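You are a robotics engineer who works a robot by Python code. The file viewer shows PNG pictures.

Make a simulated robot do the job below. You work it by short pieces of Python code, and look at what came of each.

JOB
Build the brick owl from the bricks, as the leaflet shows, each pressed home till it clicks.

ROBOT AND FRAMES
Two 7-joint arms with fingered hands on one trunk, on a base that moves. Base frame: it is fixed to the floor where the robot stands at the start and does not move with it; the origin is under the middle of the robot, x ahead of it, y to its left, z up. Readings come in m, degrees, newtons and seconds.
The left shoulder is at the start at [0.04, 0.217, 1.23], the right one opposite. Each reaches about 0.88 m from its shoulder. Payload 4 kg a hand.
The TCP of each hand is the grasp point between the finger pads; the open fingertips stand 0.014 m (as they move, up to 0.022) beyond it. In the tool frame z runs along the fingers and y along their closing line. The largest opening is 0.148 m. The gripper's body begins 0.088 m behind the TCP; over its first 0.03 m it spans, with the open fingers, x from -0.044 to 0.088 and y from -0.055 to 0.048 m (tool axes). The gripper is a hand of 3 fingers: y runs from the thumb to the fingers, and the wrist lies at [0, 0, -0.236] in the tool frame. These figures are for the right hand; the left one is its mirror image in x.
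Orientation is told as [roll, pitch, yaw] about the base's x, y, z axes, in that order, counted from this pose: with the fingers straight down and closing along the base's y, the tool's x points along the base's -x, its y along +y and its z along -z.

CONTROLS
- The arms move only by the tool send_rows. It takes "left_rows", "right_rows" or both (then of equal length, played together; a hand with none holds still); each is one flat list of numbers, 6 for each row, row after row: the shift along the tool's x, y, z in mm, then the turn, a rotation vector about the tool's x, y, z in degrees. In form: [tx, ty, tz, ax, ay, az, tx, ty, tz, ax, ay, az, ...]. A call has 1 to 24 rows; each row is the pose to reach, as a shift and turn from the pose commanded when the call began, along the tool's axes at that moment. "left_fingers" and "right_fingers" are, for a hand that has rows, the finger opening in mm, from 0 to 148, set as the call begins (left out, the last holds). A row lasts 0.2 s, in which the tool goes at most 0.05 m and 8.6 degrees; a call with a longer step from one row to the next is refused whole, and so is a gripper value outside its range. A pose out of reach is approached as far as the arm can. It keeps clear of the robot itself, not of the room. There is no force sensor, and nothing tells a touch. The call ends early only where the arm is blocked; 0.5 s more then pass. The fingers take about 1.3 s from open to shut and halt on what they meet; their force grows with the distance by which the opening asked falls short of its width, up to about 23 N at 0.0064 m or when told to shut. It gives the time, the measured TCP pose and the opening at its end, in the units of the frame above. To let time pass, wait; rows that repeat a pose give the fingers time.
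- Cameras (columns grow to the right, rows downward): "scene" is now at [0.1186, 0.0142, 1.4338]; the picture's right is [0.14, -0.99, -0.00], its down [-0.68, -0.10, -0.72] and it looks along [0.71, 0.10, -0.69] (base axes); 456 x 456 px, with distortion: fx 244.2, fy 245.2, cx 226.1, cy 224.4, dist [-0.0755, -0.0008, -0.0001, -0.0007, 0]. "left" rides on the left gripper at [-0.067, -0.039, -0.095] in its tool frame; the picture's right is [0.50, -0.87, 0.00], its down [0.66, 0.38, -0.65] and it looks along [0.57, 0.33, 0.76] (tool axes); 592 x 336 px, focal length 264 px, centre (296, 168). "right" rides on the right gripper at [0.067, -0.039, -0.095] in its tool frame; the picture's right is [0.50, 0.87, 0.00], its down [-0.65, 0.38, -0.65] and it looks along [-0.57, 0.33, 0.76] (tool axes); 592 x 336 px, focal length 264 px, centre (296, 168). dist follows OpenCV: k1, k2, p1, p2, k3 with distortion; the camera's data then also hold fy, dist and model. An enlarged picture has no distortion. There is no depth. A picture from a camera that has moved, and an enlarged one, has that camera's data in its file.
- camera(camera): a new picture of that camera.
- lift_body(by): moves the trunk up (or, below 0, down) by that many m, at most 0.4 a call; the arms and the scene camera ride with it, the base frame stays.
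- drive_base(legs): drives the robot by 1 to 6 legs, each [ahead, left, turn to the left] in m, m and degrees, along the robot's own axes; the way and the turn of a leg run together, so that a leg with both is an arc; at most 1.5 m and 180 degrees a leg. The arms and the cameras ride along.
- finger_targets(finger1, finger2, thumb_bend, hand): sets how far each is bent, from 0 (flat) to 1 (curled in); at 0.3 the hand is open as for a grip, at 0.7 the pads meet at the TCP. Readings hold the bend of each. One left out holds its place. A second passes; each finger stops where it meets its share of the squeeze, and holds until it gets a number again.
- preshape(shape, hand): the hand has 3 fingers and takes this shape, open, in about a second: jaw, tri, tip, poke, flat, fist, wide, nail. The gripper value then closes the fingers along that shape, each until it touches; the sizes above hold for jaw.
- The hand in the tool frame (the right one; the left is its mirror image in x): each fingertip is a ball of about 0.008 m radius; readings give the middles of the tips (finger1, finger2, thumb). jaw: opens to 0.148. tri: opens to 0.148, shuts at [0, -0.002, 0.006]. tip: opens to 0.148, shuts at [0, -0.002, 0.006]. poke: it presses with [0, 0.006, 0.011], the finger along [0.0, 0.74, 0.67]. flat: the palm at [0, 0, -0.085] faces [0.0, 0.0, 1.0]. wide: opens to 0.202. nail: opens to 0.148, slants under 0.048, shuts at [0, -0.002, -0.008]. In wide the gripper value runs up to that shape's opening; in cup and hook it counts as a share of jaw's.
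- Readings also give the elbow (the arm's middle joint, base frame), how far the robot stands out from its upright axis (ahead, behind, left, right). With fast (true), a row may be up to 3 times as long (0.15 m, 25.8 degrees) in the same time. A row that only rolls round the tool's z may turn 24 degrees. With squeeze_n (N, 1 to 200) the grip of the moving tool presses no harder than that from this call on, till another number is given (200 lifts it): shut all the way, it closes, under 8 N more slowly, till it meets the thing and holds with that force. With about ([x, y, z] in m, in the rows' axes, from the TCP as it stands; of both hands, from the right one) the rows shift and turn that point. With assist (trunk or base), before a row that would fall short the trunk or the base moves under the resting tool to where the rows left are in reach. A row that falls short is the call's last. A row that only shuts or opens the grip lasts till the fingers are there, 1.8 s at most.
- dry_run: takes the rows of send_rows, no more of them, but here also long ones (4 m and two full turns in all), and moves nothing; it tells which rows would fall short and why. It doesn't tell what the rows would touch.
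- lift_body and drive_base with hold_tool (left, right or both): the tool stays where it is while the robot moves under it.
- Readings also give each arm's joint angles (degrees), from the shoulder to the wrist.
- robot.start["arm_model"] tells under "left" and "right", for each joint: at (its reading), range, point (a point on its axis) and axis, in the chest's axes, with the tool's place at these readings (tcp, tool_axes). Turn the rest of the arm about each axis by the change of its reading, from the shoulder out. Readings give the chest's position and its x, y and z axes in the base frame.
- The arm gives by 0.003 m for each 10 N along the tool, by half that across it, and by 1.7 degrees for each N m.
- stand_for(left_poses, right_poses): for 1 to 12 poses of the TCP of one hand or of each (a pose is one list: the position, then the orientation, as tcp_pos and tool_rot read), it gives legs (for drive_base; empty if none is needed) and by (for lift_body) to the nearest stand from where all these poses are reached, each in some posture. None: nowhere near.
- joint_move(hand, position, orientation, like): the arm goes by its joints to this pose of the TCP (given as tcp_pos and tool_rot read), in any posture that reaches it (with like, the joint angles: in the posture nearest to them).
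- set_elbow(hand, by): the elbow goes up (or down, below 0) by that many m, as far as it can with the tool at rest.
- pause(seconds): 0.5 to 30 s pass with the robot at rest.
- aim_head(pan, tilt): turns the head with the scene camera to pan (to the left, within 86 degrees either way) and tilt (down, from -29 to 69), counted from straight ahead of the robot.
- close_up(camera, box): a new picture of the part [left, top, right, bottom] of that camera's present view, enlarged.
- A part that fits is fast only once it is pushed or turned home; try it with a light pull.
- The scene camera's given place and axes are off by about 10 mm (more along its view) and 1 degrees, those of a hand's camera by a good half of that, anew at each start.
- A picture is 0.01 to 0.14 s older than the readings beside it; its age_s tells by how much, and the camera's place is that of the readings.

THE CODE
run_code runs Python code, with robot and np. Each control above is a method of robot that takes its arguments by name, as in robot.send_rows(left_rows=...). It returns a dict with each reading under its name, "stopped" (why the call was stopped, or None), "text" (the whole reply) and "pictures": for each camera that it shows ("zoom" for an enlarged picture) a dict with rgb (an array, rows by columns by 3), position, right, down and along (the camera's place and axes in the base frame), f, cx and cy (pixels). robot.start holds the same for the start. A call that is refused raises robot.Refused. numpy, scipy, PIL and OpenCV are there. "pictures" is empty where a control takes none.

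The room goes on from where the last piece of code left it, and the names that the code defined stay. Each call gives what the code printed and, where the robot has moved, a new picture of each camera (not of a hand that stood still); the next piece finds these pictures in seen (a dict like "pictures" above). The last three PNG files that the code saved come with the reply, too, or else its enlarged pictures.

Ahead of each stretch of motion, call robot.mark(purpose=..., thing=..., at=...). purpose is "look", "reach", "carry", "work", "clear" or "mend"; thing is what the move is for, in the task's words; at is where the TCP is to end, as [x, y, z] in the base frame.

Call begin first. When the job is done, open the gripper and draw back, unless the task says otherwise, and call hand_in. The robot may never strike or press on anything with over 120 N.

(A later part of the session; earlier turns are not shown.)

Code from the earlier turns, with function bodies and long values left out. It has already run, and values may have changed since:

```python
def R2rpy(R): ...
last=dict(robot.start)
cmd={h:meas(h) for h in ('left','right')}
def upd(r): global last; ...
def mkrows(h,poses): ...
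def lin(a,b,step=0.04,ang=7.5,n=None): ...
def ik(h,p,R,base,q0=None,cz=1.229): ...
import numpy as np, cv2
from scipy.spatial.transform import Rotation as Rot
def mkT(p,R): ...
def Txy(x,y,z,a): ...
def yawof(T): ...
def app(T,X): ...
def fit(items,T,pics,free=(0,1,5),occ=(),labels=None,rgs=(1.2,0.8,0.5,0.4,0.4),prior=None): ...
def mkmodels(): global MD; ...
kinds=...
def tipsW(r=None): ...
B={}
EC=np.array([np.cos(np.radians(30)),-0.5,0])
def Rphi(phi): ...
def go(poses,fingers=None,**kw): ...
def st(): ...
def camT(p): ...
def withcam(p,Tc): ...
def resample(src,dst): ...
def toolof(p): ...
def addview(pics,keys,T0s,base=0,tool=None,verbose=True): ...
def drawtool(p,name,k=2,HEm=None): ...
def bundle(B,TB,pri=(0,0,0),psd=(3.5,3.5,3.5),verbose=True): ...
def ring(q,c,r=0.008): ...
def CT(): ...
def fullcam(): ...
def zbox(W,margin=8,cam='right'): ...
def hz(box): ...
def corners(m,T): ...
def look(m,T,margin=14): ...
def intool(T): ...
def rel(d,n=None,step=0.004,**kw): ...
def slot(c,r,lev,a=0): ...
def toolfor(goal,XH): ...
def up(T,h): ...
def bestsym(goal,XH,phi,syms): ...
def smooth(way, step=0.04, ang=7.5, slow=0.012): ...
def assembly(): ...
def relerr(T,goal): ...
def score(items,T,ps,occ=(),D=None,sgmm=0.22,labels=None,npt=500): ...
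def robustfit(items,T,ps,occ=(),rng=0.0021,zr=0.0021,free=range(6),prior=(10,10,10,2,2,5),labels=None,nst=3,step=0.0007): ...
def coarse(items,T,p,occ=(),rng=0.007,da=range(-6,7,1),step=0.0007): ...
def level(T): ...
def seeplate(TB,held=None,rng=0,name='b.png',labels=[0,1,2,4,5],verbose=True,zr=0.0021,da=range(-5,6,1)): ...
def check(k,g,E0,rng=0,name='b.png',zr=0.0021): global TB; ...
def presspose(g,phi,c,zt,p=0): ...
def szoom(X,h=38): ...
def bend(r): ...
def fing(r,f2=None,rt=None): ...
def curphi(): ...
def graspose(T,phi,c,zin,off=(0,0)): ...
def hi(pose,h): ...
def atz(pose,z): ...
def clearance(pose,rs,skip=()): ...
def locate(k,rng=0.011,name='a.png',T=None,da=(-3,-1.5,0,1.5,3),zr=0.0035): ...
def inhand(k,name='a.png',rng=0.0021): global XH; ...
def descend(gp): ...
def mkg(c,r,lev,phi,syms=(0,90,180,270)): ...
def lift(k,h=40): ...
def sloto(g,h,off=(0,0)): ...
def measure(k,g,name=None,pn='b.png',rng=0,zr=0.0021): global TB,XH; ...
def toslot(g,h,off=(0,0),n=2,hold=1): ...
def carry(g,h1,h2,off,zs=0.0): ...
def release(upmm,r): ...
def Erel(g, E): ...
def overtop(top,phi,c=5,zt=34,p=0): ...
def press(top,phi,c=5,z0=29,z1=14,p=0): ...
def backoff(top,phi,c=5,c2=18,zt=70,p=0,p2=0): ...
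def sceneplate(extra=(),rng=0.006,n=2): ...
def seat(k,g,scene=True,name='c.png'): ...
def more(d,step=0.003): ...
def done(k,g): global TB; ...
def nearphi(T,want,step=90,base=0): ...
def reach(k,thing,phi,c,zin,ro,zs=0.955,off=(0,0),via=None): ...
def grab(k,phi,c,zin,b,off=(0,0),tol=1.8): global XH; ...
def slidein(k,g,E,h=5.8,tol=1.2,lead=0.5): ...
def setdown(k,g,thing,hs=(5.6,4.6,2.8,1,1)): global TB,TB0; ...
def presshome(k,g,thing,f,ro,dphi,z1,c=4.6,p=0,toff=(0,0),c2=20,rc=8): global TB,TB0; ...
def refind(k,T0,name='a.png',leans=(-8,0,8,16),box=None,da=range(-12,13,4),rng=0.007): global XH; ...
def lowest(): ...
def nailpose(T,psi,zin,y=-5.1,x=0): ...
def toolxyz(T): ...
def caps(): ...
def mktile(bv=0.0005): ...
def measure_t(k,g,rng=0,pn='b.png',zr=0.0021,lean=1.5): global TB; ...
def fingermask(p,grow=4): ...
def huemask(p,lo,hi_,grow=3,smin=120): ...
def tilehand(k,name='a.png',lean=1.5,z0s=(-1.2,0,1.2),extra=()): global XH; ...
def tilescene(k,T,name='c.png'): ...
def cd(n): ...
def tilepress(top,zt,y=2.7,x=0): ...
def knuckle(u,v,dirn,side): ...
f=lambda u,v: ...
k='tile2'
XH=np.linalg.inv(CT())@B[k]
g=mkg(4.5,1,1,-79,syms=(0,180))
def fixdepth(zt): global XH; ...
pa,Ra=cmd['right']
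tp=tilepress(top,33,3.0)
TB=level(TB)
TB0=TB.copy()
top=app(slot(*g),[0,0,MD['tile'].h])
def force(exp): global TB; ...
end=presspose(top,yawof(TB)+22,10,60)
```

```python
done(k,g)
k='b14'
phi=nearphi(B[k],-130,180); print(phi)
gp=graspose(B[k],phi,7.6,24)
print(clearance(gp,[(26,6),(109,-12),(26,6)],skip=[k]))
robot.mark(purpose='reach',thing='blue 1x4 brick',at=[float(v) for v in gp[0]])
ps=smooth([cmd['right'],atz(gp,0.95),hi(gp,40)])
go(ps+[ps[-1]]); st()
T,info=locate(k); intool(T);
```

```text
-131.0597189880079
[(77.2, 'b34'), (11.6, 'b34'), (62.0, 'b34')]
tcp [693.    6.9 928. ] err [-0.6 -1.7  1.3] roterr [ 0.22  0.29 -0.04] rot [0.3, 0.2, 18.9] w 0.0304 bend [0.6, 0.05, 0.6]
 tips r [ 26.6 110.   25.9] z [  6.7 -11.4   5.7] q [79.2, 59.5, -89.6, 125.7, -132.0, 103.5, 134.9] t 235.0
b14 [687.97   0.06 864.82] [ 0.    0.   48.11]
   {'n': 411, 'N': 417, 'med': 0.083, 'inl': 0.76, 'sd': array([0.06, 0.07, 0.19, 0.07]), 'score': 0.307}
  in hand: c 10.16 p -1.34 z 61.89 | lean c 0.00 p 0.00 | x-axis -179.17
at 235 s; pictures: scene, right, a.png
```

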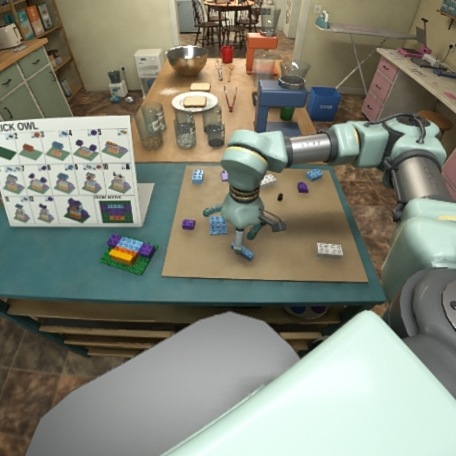

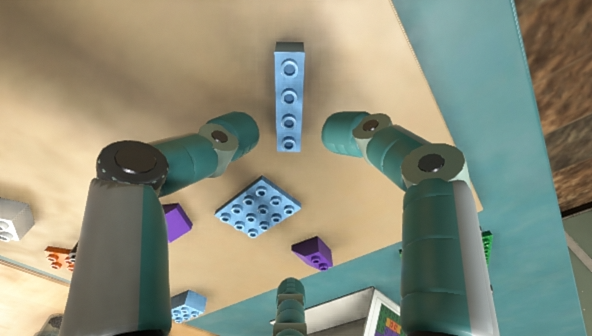

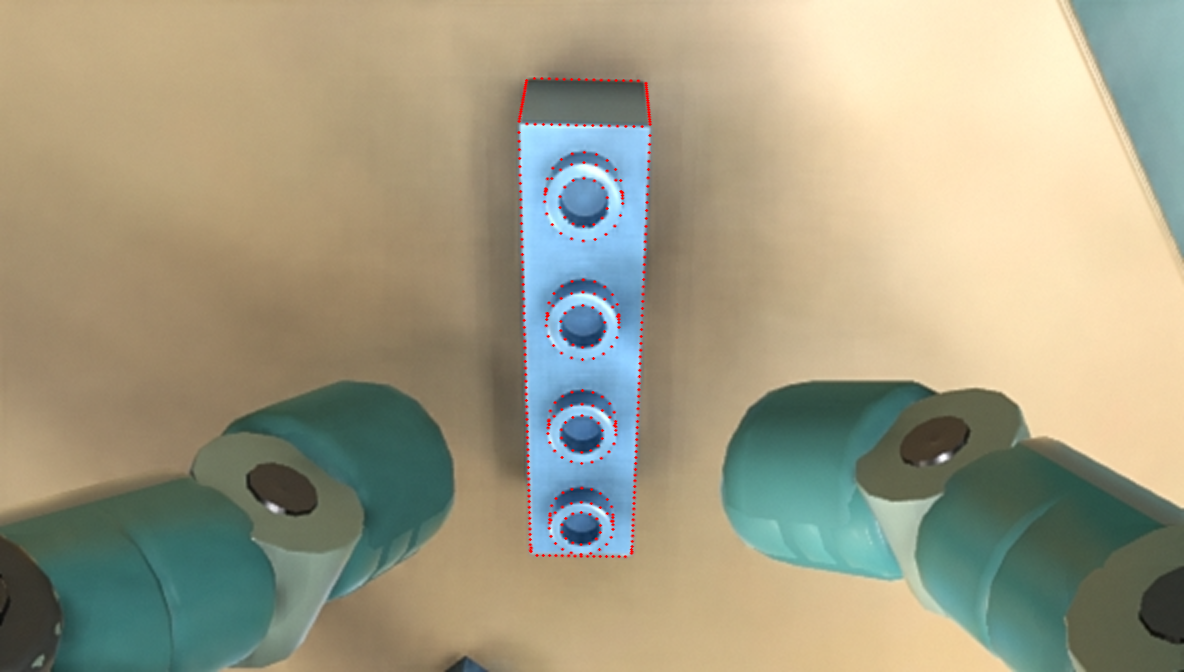

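```python
phi=nearphi(B[k],-130,180)
T,info=grab(k,phi,7.6,24.3,0.689)
print(lowest())
```

```text
tcp [692.3   3.2 889.3] err [-0.7 -2.5  0.2] roterr [-0.1  -0.03 -0.01] rot [-0.1, 0.0, 18.1] w 0.0304 bend [0.6, 0.05, 0.6]
 tips r [ 26.6 110.   25.9] z [  6.7 -11.4   5.7] q [74.0, 59.1, -90.5, 124.2, -135.6, 99.6, 137.3] t 236.4
b14 [688.11   0.24 864.52] [ 0.    0.   48.18]
   {'n': 410, 'N': 411, 'med': 0.08, 'inl': 0.81, 'sd': array([0.07, 0.07, 0.15, 0.07]), 'score': 0.272}
  in hand: c 7.37 p 0.02 z 24.60 | lean c 0.00 p 0.00 | x-axis 179.92
tcp [691.6   2.4 891.6] err [-1.4 -3.3  2.5] roterr [-0.13  0.06 -0.01] rot [-0.1, 0.1, 18.1] w 0.0114 bend [0.63, 0.05, 0.68]
 tips r [ 18.6 110.   11.1] z [  8.9 -11.4   6. ] q [74.1, 59.1, -90.5, 124.2, -135.5, 99.7, 137.2] t 237.6
b14 {'n': 406, 'N': 411, 'med': 0.101, 'inl': 0.71, 'sd': array([0.11, 0.12, 0.17, 0.18, 0.19, 0.06])}
  in hand: c 3.85 p 0.94 z 24.44 | lean c 0.19 p 10.08 | x-axis -179.44
[np.float64(4.1), np.float64(-0.1)]
at 238 s; pictures: scene, right, b.png
```

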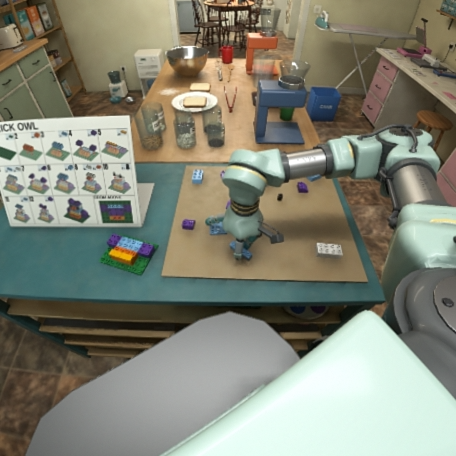

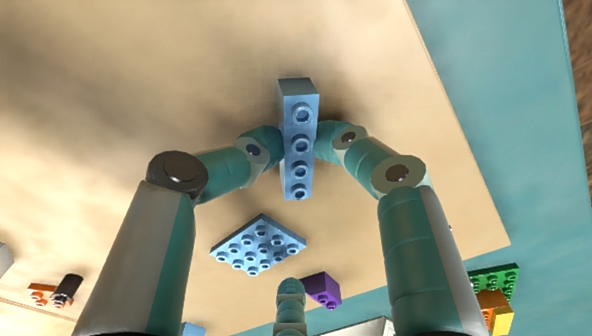

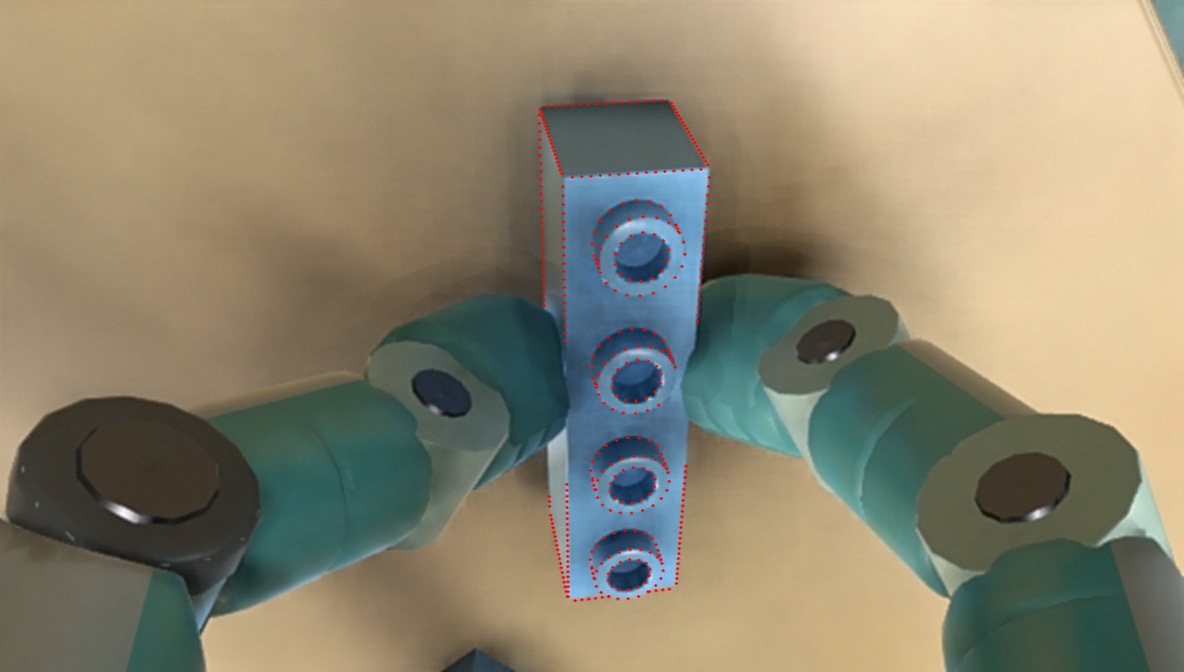

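```python
g=mkg(3.5,4,1,-109,syms=(0,180)); print(g)
robot.mark(purpose='carry',thing='blue 1x4 brick',at=[float(v) for v in toolfor(slot(*g),XH)[0]])
T,info=lift(k)
print(lowest())
```

```text
(3.5, 4, 1, 180)
tcp [692.9   3.9 931.9] err [-0.1 -1.8  2.8] roterr [-0.1  -0.03 -0.01] rot [-0.1, 0.0, 18.1] w 0.0115 bend [0.62, 0.05, 0.68]
 tips r [ 20.1 110.    8.8] z [ 10.4 -11.4   4.1] q [78.8, 59.9, -88.5, 126.3, -132.5, 104.7, 135.4] t 239.0
b14 {'n': 402, 'N': 405, 'med': 0.098, 'inl': 0.69, 'sd': array([0.12, 0.13, 0.18, 0.17, 0.18, 0.07])}
  in hand: c 2.81 p 1.07 z 23.77 | lean c 0.99 p 18.65 | x-axis 175.92
[np.float64(5.5), np.float64(-1.1)]
at 239 s; pictures: scene, right, a.png
```

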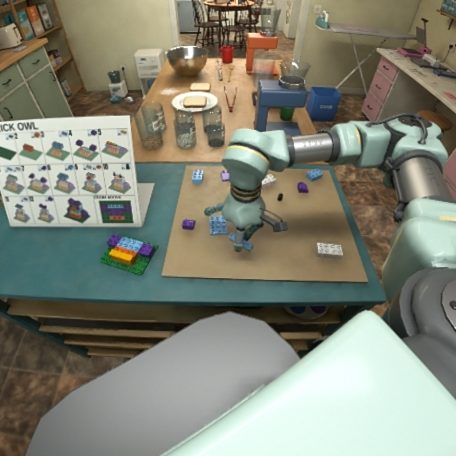

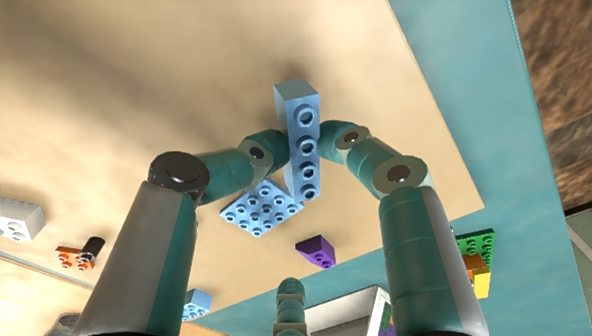

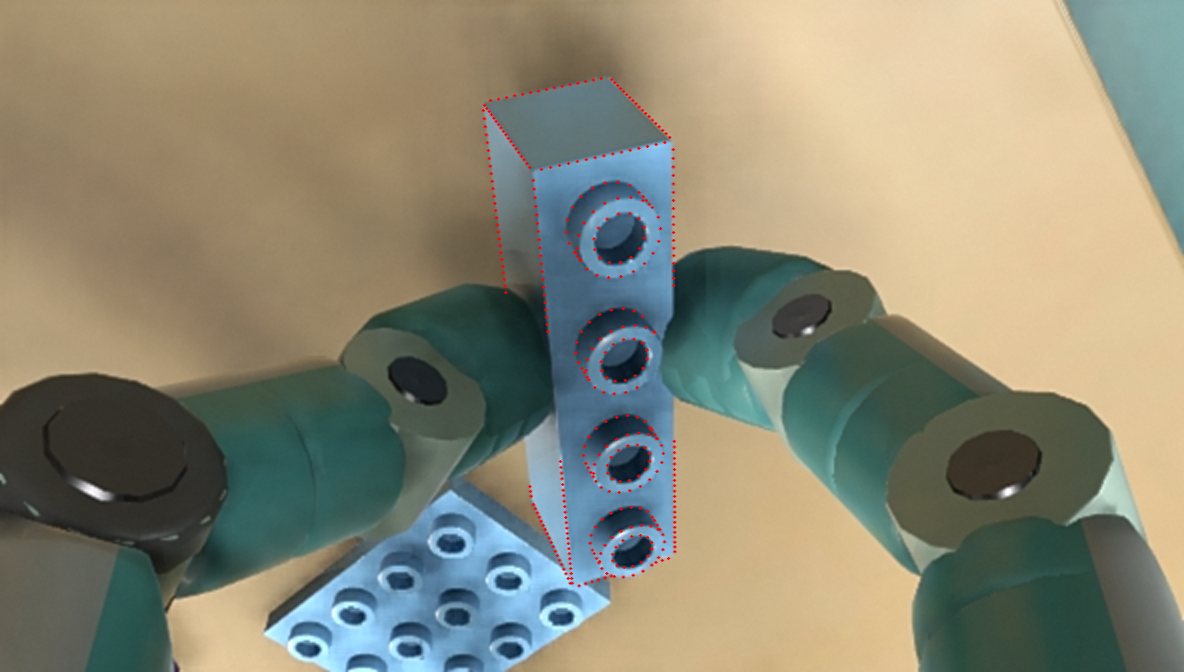

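```python
pg=toolfor(slot(*g),XH); print(pg[0],R2rpy(pg[1]))
b_=toolfor(sloto(g,40,(0,0)),XH); c_=toolfor(sloto(g,14,(0,0)),XH)
ps=smooth([cmd['right'],atz(cmd['right'],0.95),atz(b_,0.95),c_,pg]); print(len(ps))
r=robot.dry_run(right_rows=mkrows('right',ps[:24])); print(r['text'][:600])
for j in robot.start['arm_model']['right']['joints'] if 'joints' in robot.start['arm_model']['right'] else []: print(j['range'],end=' ')
print(ik('right',pg[0],pg[1],last['robot x, y, heading'],q0=last['right_joint angles']))
Tg=mkT(*pg)
for nme,P_ in (('wrist',[0,0,-0.236]),('thumb knuckle',[0,-0.06,-0.045]),('body',[0,-0.055,-0.1]),('f2',[-0.108,0.0625,-0.012])): print(nme,app(Tg,P_))
```

```text
[0.7291 0.2946 0.9027] [16.1261 10.2388 38.5058]
11
every row is in reach
right fingertips at the last pose, as now bent (base frame): [[0.707, 0.295, 0.901], [0.774, 0.393, 0.913], [0.732, 0.288, 0.898]]
(array([  95.9253,    6.7917, -132.3169,   56.7662,  -57.7612,   73.6445,
         91.1102]), np.float64(4.9274763571112635e-12))
wrist [0.8015 0.2684 1.1258]
thumb knuckle [0.7765 0.2427 0.9289]
body [0.7906 0.2405 0.9822]
f2 [0.781  0.4084 0.912 ]
at 239 s; pictures: scene
```

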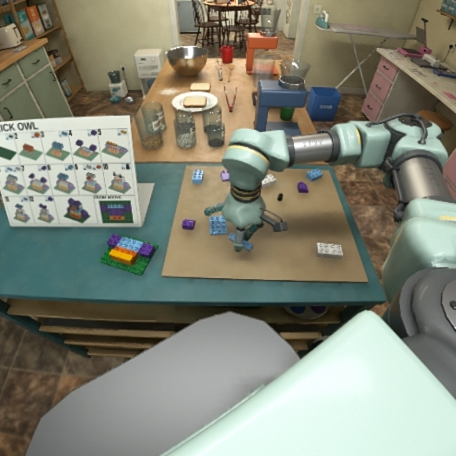

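```python
carry(g,40,14,(0,2),zs=0.945)
st()
T,E=measure(k,g,rng=0.008,name='a.png')
print(lowest())
```

```text
tcp [730.3 293.4 919.1] err [-0.7 -0.6  2.4] roterr [-0.2   0.05  0.02] rot [16.0, 10.4, 38.5] w 0.0114 bend [0.62, 0.05, 0.68]
 tips r [ 20.1 110.    8.8] z [ 10.4 -11.4   4.1] q [80.5, 15.0, -87.1, 61.2, -110.8, 101.4, 96.1] t 241.7
b14 {'n': 383, 'N': 402, 'med': 0.084, 'inl': 0.72, 'sd': array([0.09, 0.21, 0.19, 0.21, 0.25, 0.09])}
  in hand: c 2.63 p 1.11 z 23.86 | lean c 1.06 p 18.83 | x-axis 175.54
plate [695.59 302.53 855.98] [   0.01    0.23 -108.73]
   {'n': 3895, 'N': 3998, 'med': 0.077, 'inl': 0.75, 'sd': array([0.02, 0.03, 0.03, 0.04, 0.04, 0.02]), 'score': 0.316}
  brick vs slot (plate axes): mm [-1.05  3.31 13.58] deg [ 0.19 -0.18  0.3 ]
[np.float64(5.6), np.float64(-1.1)]
at 242 s; pictures: scene, right, a.png, b.png
```

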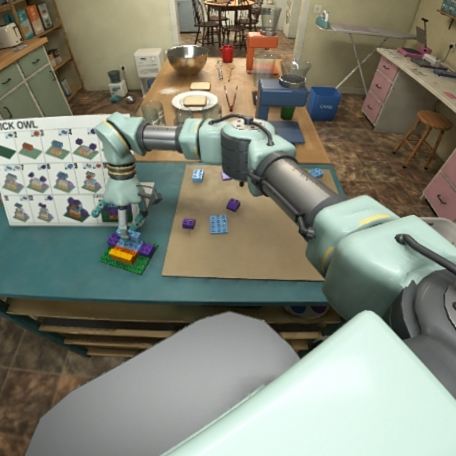

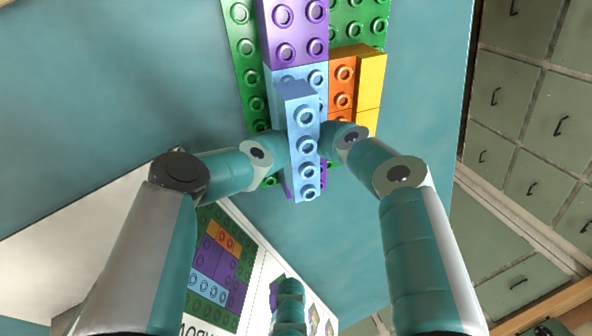

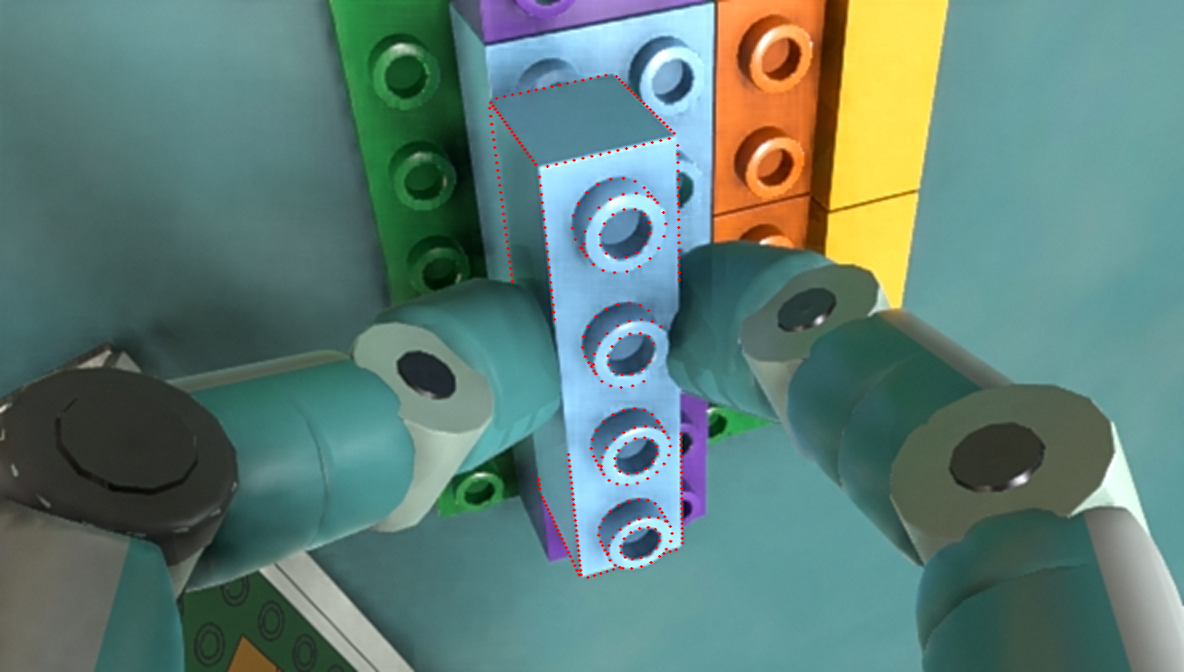

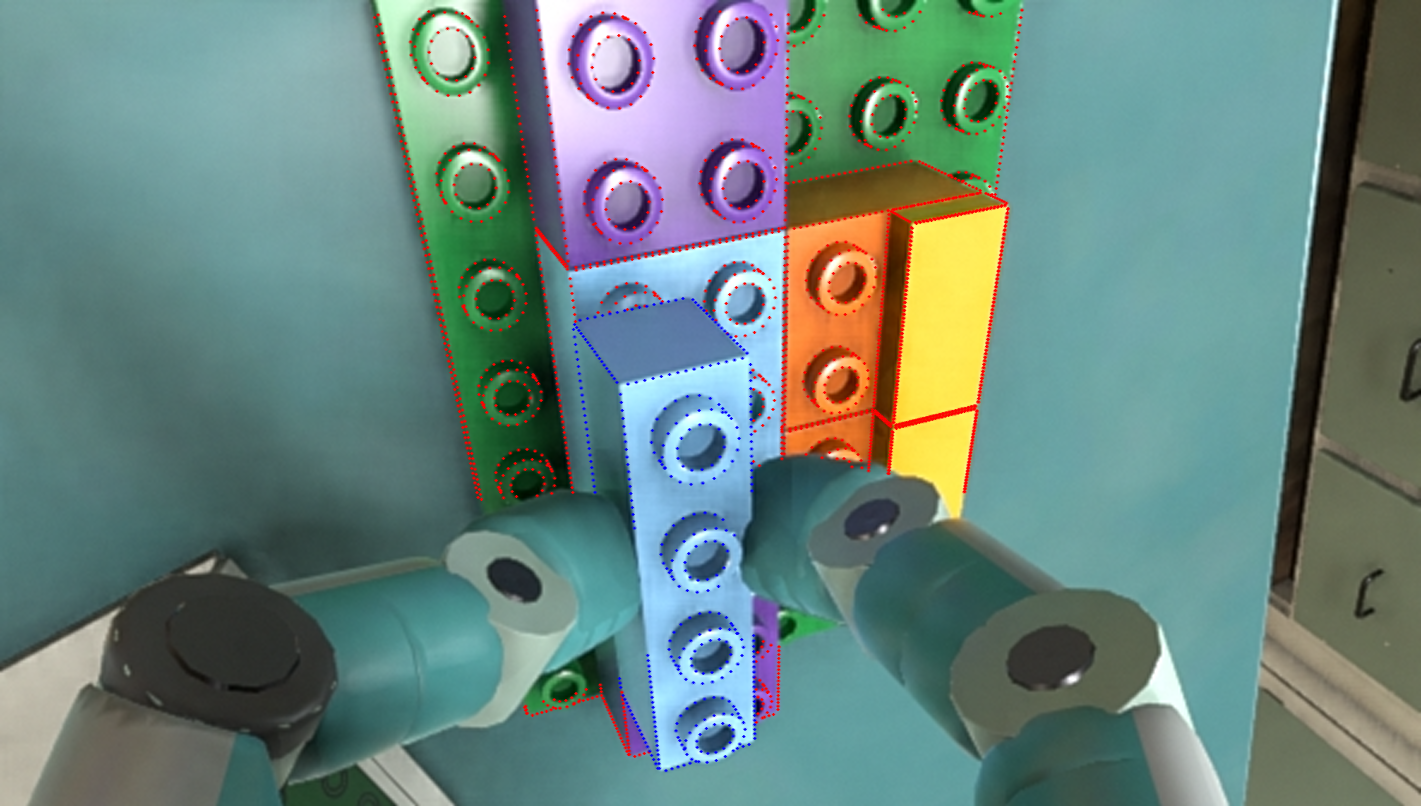

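```python
E=slidein(k,g,E,h=5.6)
upd(robot.finger_targets(finger1=0.662,hand='right')); st()
T,E=measure(k,g,name='a.png')
```

```text
b14 {'n': 397, 'N': 403, 'med': 0.073, 'inl': 0.82, 'sd': array([0.07, 0.2 , 0.19, 0.19, 0.2 , 0.08])}
  in hand: c 2.77 p 1.09 z 23.69 | lean c 1.03 p 18.83 | x-axis 175.52
plate [694.97 302.5  855.69] [  -0.23    0.32 -109.02]
   {'n': 3883, 'N': 3998, 'med': 0.08, 'inl': 0.73, 'sd': array([0.02, 0.03, 0.03, 0.04, 0.04, 0.02]), 'score': 0.308}
  brick vs slot (plate axes): mm [0.08 0.01 6.14] deg [ 0.23 -0.11  0.32]
tcp [726.1 292.3 911.4] err [-0.9 -1.5  2.7] roterr [-0.36 -0.15  0.32] rot [16.0, 10.3, 38.5] w 0.0119 bend [0.65, 0.05, 0.68]
 tips r [ 17.4 110.    9.3] z [  6.9 -11.4   4.4] q [79.6, 15.1, -87.0, 62.1, -111.1, 100.5, 97.1] t 244.1
b14 {'n': 241, 'N': 370, 'med': 0.116, 'inl': 0.4, 'sd': array([0.1 , 0.27, 0.27, 0.26, 0.31, 0.14])}
  in hand: c 0.20 p 2.04 z 23.28 | lean c -0.83 p 18.44 | x-axis -178.21
plate [695.17 302.68 856.  ] [  -0.25    0.39 -109.04]
   {'n': 3983, 'N': 4331, 'med': 0.076, 'inl': 0.71, 'sd': array([0.02, 0.03, 0.03, 0.04, 0.04, 0.02]), 'score': 0.287}
  brick vs slot (plate axes): mm [-2.36 -0.7   6.49] deg [-0.19 -2.02 -5.66]
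at 244 s; pictures: scene, right, a.png, b.png
```

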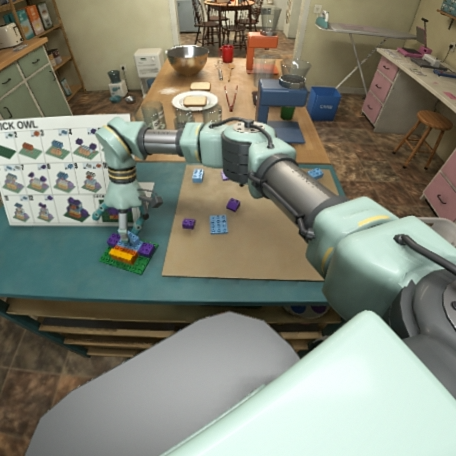

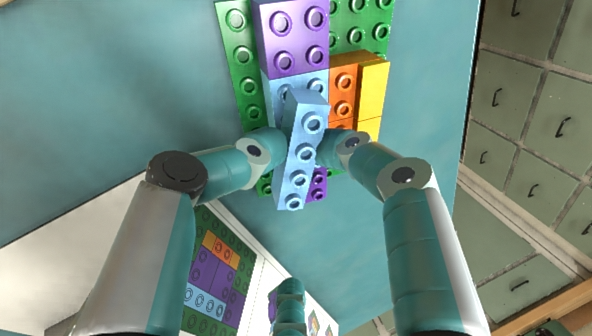

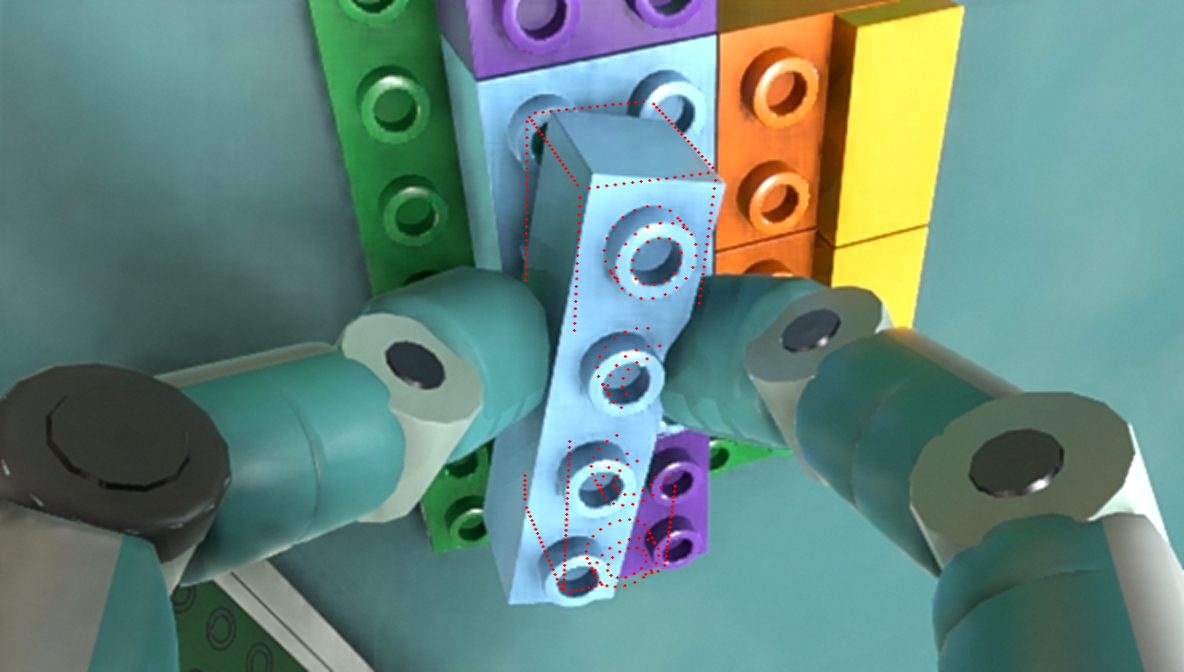

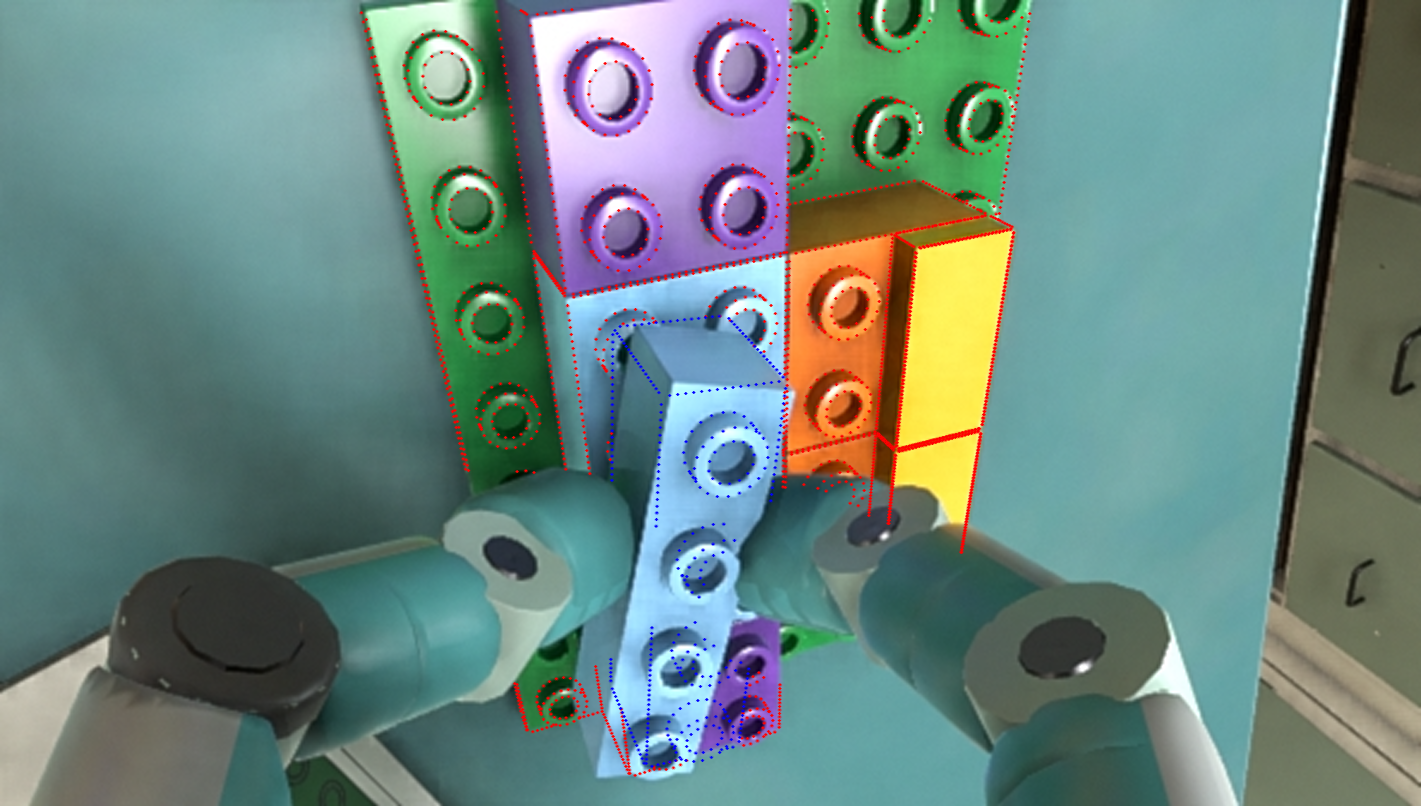

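```python
cd('refind')
m=MD[kinds[k]]
p=look(m,CT()@XH,45)
best=None
for da in (-6,-9,-12,-15):
  for ln in (0,-5,-10):
    T0=CT()@XH; c0=app(T0,[0,0,0.012])
    Rr=Rot.from_rotvec(np.radians(da)*TB[:3,2]).as_matrix()@Rot.from_rotvec(np.radians(ln)*TB[:3,0]).as_matrix()
    T1=T0.copy(); T1[:3,:3]=Rr@T0[:3,:3]; T1[:3,3]=c0+Rr@(T0[:3,3]-c0)
    T1=coarse([(m,np.eye(4))],T1,p,rng=0.004,da=(-1.5,0,1.5))
    T1,info=fit(m,T1,[p],free=range(6),rgs=(1.5,1.2,0.9,0.7,0.5,0.4),prior=(10,10,10,8,8,8))
    s=score([(m,np.eye(4))],T1,[p])[0]
    if best is None or s>best[0]: best=(s,T1,info)
print(best[0],best[2]); XH=intool(best[1])
T,E=measure(k,g,name='a.png'); print(lowest())
```

```text
refind (k, T0, name='a.png', leans=(-8, 0, 8, 16), box=None, da=range(-12, 13, 4), rng=0.007) : MD kinds k [] [] ->m; CT + NULL call0 None 3 slice2 None 3 slice2 tuple2 [] EC @ ->ec; CT + NULL call0 None 3 slice2 None 3 slice2 tuple2 [] EP @ ->('ep', 'box'); pop_jump_if_not_none look + NULL m, T0 24 call3 jump_forward hz + NULL box call1 ->p; None ->best; kinds k [] 'round' == ->rnd; leans get_iter for_iter ->a; (-8, 0, 8) get_iter for_iter ->b; dT + NULL T0 np .r_ 0 0 0 ec unary_negative a * ep, b * + tuple4 [] app + NULL T0 0 0 m .h 0.6 * list3 call2 ('c',) call_kw ->T1; coarse + NULL m np .eye 4 call1 tuple2 list1 T1, p rng 0.001 rnd to_bool pop_jump_if_false (0,) jump_forward da ('rng', 'step', 'da') call_kw ->T1; fit + NULL m, T1 p list1 rnd to_bool pop_jump_if_false range + NULL 5 call1 jump_forward range + NULL 6 call1 (2, 2, 1.5, 1.2, 1, 0.8, 0.5) ('free', 'rgs') call_kw unpack_sequence ->T1; ->info; score + NULL m np .eye 4 call1 tuple2 list1 T1, p list1 call3 0 [] ->s; best pop_jump_if_none s best 0 [] bool(>) pop_jump_if_true jump_backward s T1 info tuple3 ->best; jump_backward end_for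 ; jump_backward end_for ; print + NULL round + NULL best 0 [] 3 call2 best 2 [] call2 ; intool + NULL best 1 [] call1 ->XH; name to_bool pop_jump_if_false overlay + NULL p, m best 1 [] tuple2 list1 name 2 ('k',) call_kw ; best 1 [] best 2 [] tuple2 return_value 

0.31662851798742275 {'n': 382, 'N': 393, 'med': 0.095, 'inl': 0.7, 'sd': array([0.07, 0.2 , 0.18, 0.2 , 0.21, 0.11])}
  in hand: c -0.80 p 0.23 z 21.89 | lean c 2.43 p 14.41 | x-axis -169.91
b14 {'n': 386, 'N': 392, 'med': 0.091, 'inl': 0.77, 'sd': array([0.06, 0.17, 0.17, 0.18, 0.19, 0.11])}
  in hand: c -0.80 p 0.20 z 21.90 | lean c 2.40 p 14.51 | x-axis -169.97
plate [695.13 302.7  855.95] [  -0.27    0.33 -108.99]
   {'n': 3968, 'N': 4208, 'med': 0.077, 'inl': 0.73, 'sd': array([0.02, 0.03, 0.03, 0.04, 0.04, 0.02]), 'score': 0.3}
  brick vs slot (plate axes): mm [-3.17  1.59  7.24] deg [ -4.3    1.01 -15.18]
[np.float64(5.3), np.float64(-1.4)]
at 244 s; pictures: a.png, b.png
```

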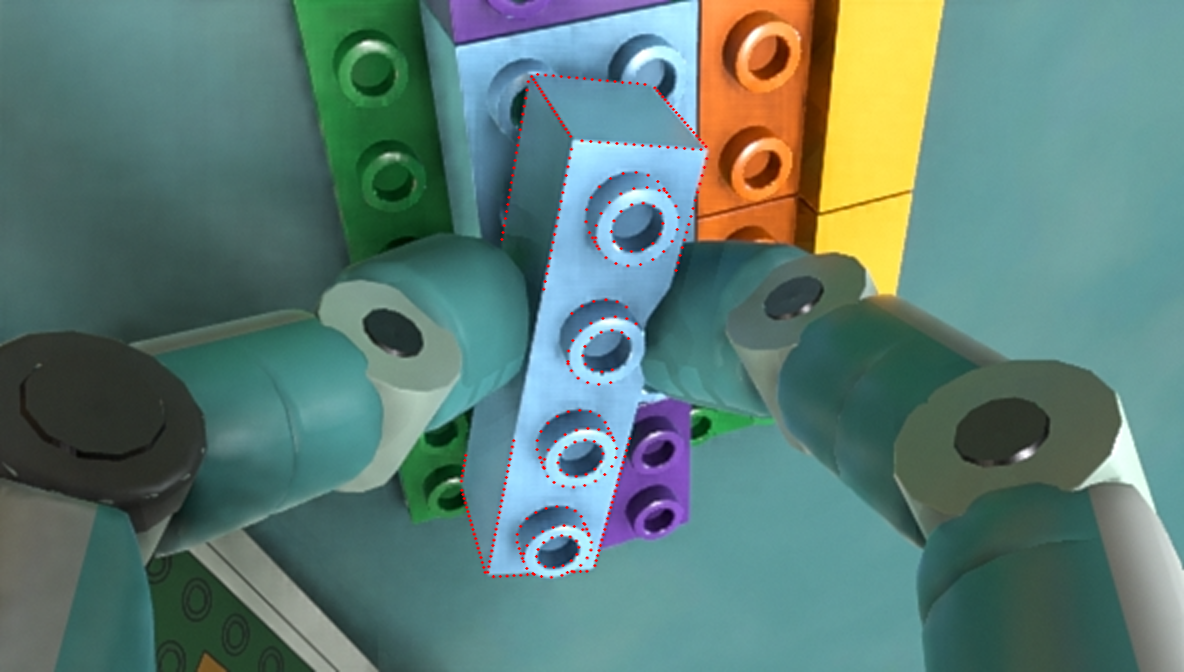

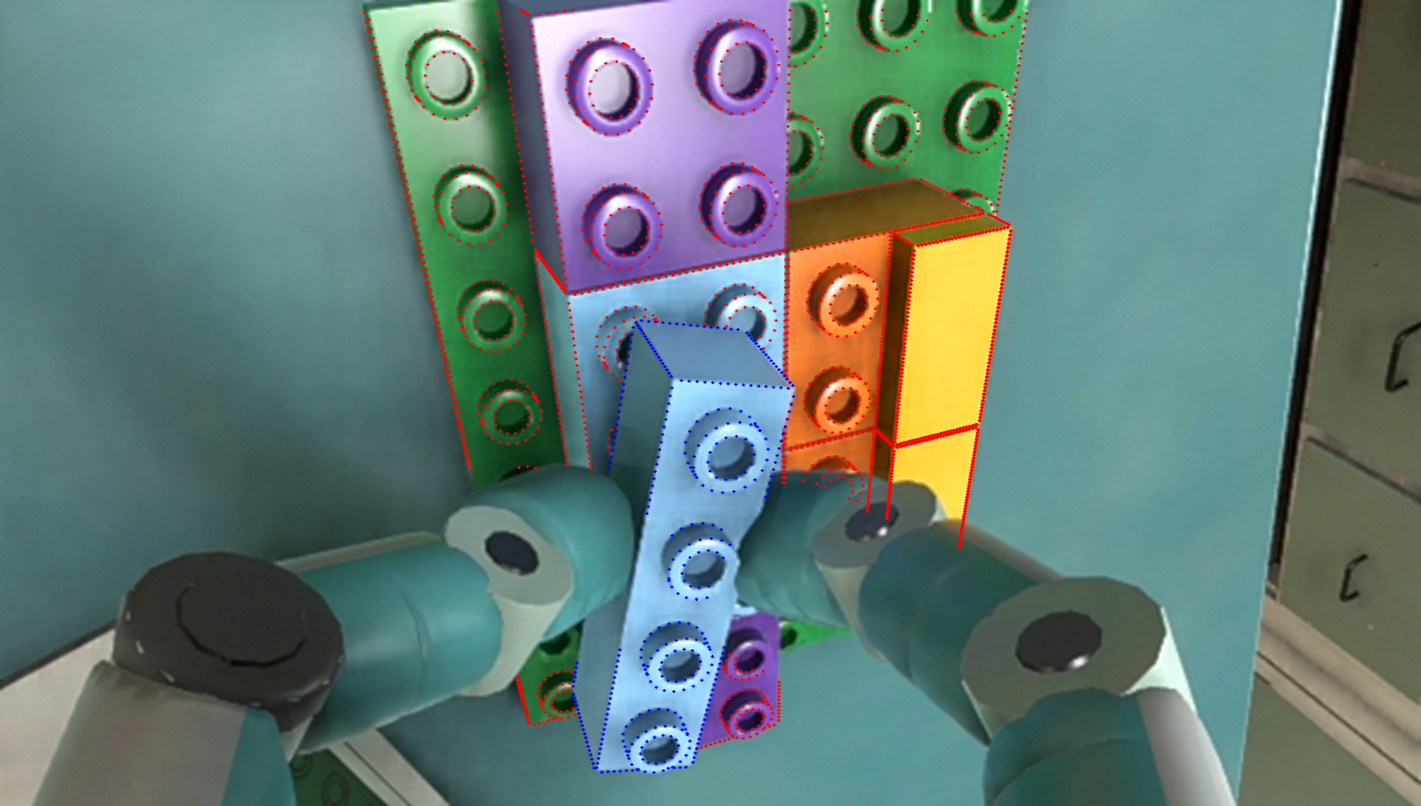

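```python
toslot(g,6.0,(0.3,-0.3),n=4,hold=2); st()
T,E=measure(k,g,name='a.png',rng=0.005)
```

```text
tcp [722.3 291.9 910. ] err [-1.  -1.8  2. ] roterr [ 0.18  0.15 -0.21] rot [12.2, 9.1, 52.5] w 0.0117 bend [0.64, 0.05, 0.67]
 tips r [ 17.6 110.   11.8] z [  6.7 -11.4   5.6] q [82.5, 11.5, -92.4, 59.8, -111.9, 103.3, 83.3] t 245.4
b14 {'n': 272, 'N': 401, 'med': 0.102, 'inl': 0.43, 'sd': array([0.14, 0.21, 0.24, 0.23, 0.38, 0.13])}
  in hand: c 2.30 p -2.33 z 21.22 | lean c 1.38 p 15.27 | x-axis -176.68
plate [695.76 301.68 855.48] [   0.18   -0.21 -108.49]
   {'n': 3232, 'N': 3408, 'med': 0.094, 'inl': 0.66, 'sd': array([0.02, 0.02, 0.03, 0.03, 0.04, 0.01]), 'score': 0.276}
  brick vs slot (plate axes): mm [2.57 2.12 6.39] deg [ 0.48 -0.35  6.66]
at 245 s; pictures: scene, right, a.png, b.png
```

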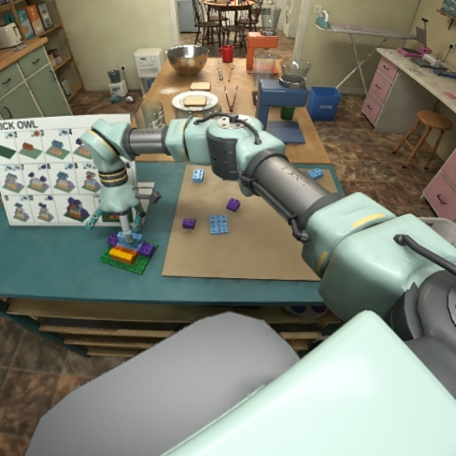

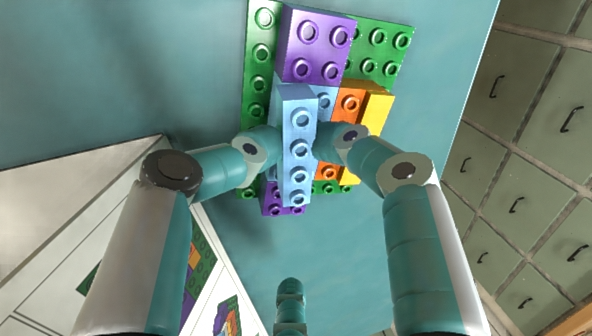

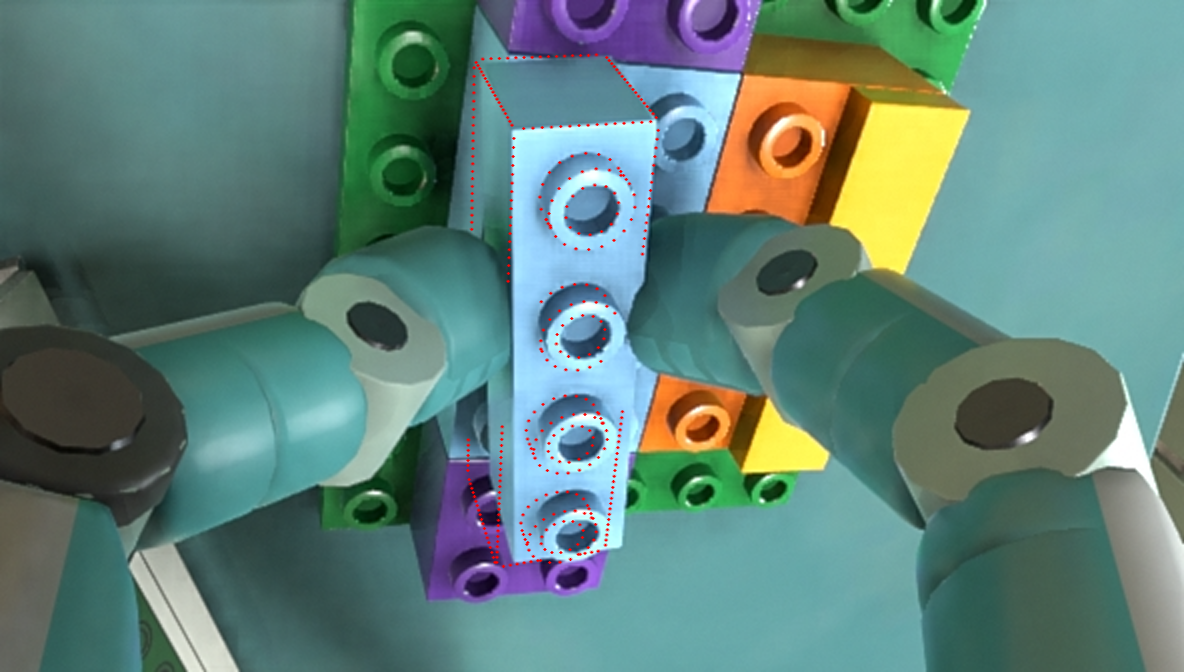

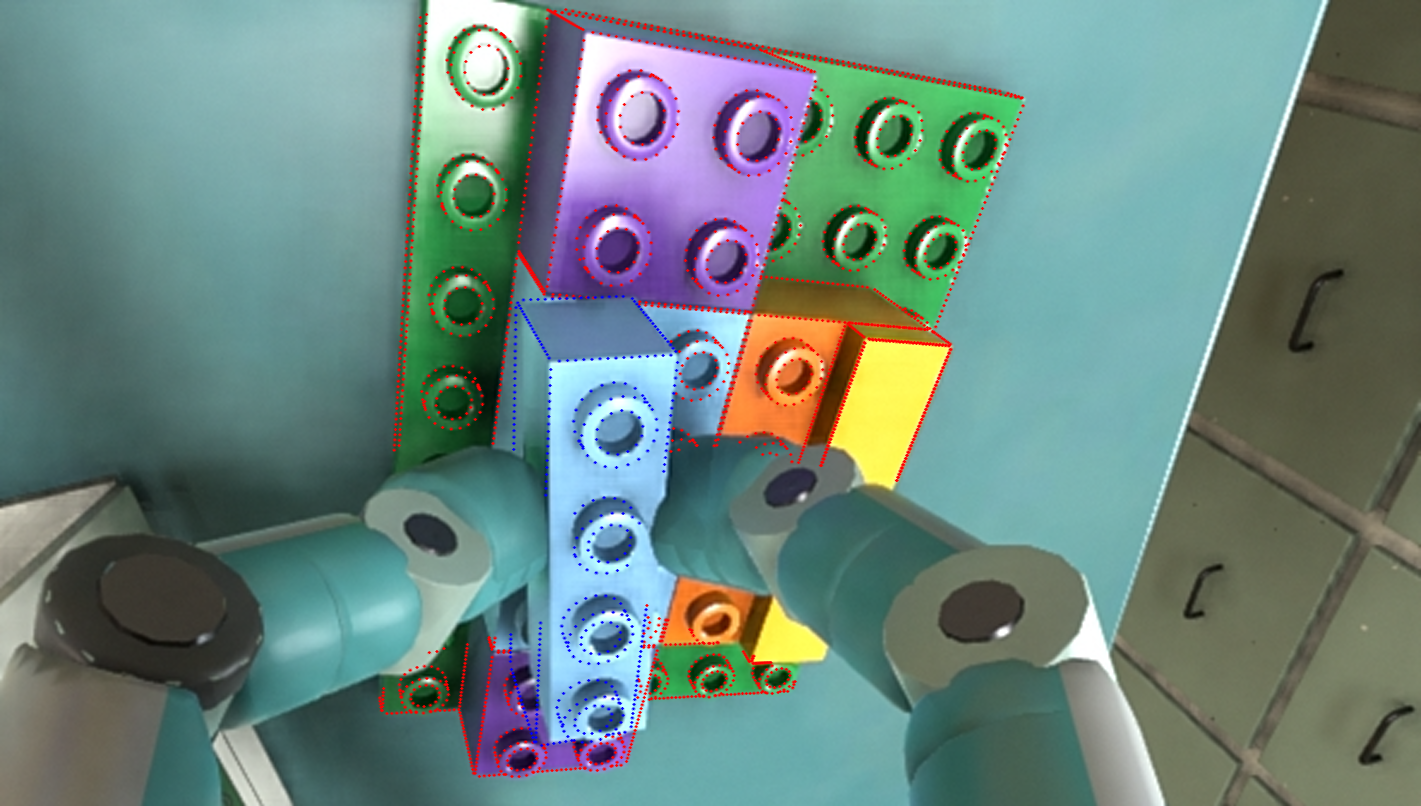

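```python
def refit(k,das=(-6,-3,0,3,6),lns=(-5,0,5),margin=35):
    global XH
    m=MD[kinds[k]]
    p=look(m,CT()@XH,margin); best=None
    for da in das:
      for ln in lns:
        T0=CT()@XH; c0=app(T0,[0,0,m.h*0.6])
        Rr=Rot.from_rotvec(np.radians(da)*T0[:3,2]).as_matrix()@Rot.from_rotvec(np.radians(ln)*(CT()[:3,:3]@EC)).as_matrix()
        T1=T0.copy(); T1[:3,:3]=Rr@T0[:3,:3]; T1[:3,3]=c0+Rr@(T0[:3,3]-c0)
        T1=coarse([(m,np.eye(4))],T1,p,rng=0.004,da=(-1.5,0,1.5))
        T1,info=fit(m,T1,[p],free=range(6),rgs=(1.5,1.2,0.9,0.7,0.5,0.4),prior=(10,10,10,8,8,8))
        s=score([(m,np.eye(4))],T1,[p])[0]
        if best is None or s>best[0]: best=(s,T1,info)
    print(best[0],best[2]); XH=intool(best[1])
refit(k)
T,E=measure(k,g,name='a.png'); print(lowest())
```

```text
0.30889797108332495 {'n': 384, 'N': 395, 'med': 0.087, 'inl': 0.7, 'sd': array([0.08, 0.19, 0.2 , 0.19, 0.23, 0.08])}
  in hand: c 1.77 p -0.40 z 21.99 | lean c 1.99 p 12.77 | x-axis -179.05
b14 {'n': 386, 'N': 394, 'med': 0.084, 'inl': 0.72, 'sd': array([0.07, 0.18, 0.19, 0.19, 0.22, 0.08])}
  in hand: c 1.68 p -0.42 z 22.01 | lean c 2.09 p 12.78 | x-axis -179.08
plate [695.78 301.67 855.5 ] [   0.2    -0.2  -108.49]
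   {'n': 3271, 'N': 3419, 'med': 0.095, 'inl': 0.67, 'sd': array([0.02, 0.02, 0.03, 0.03, 0.04, 0.01]), 'score': 0.282}
  brick vs slot (plate axes): mm [ 2.33 -0.01  6.07] deg [-2.18  0.07  8.97]
[np.float64(4.9), np.float64(-2.3)]
at 245 s; pictures: a.png, b.png
```

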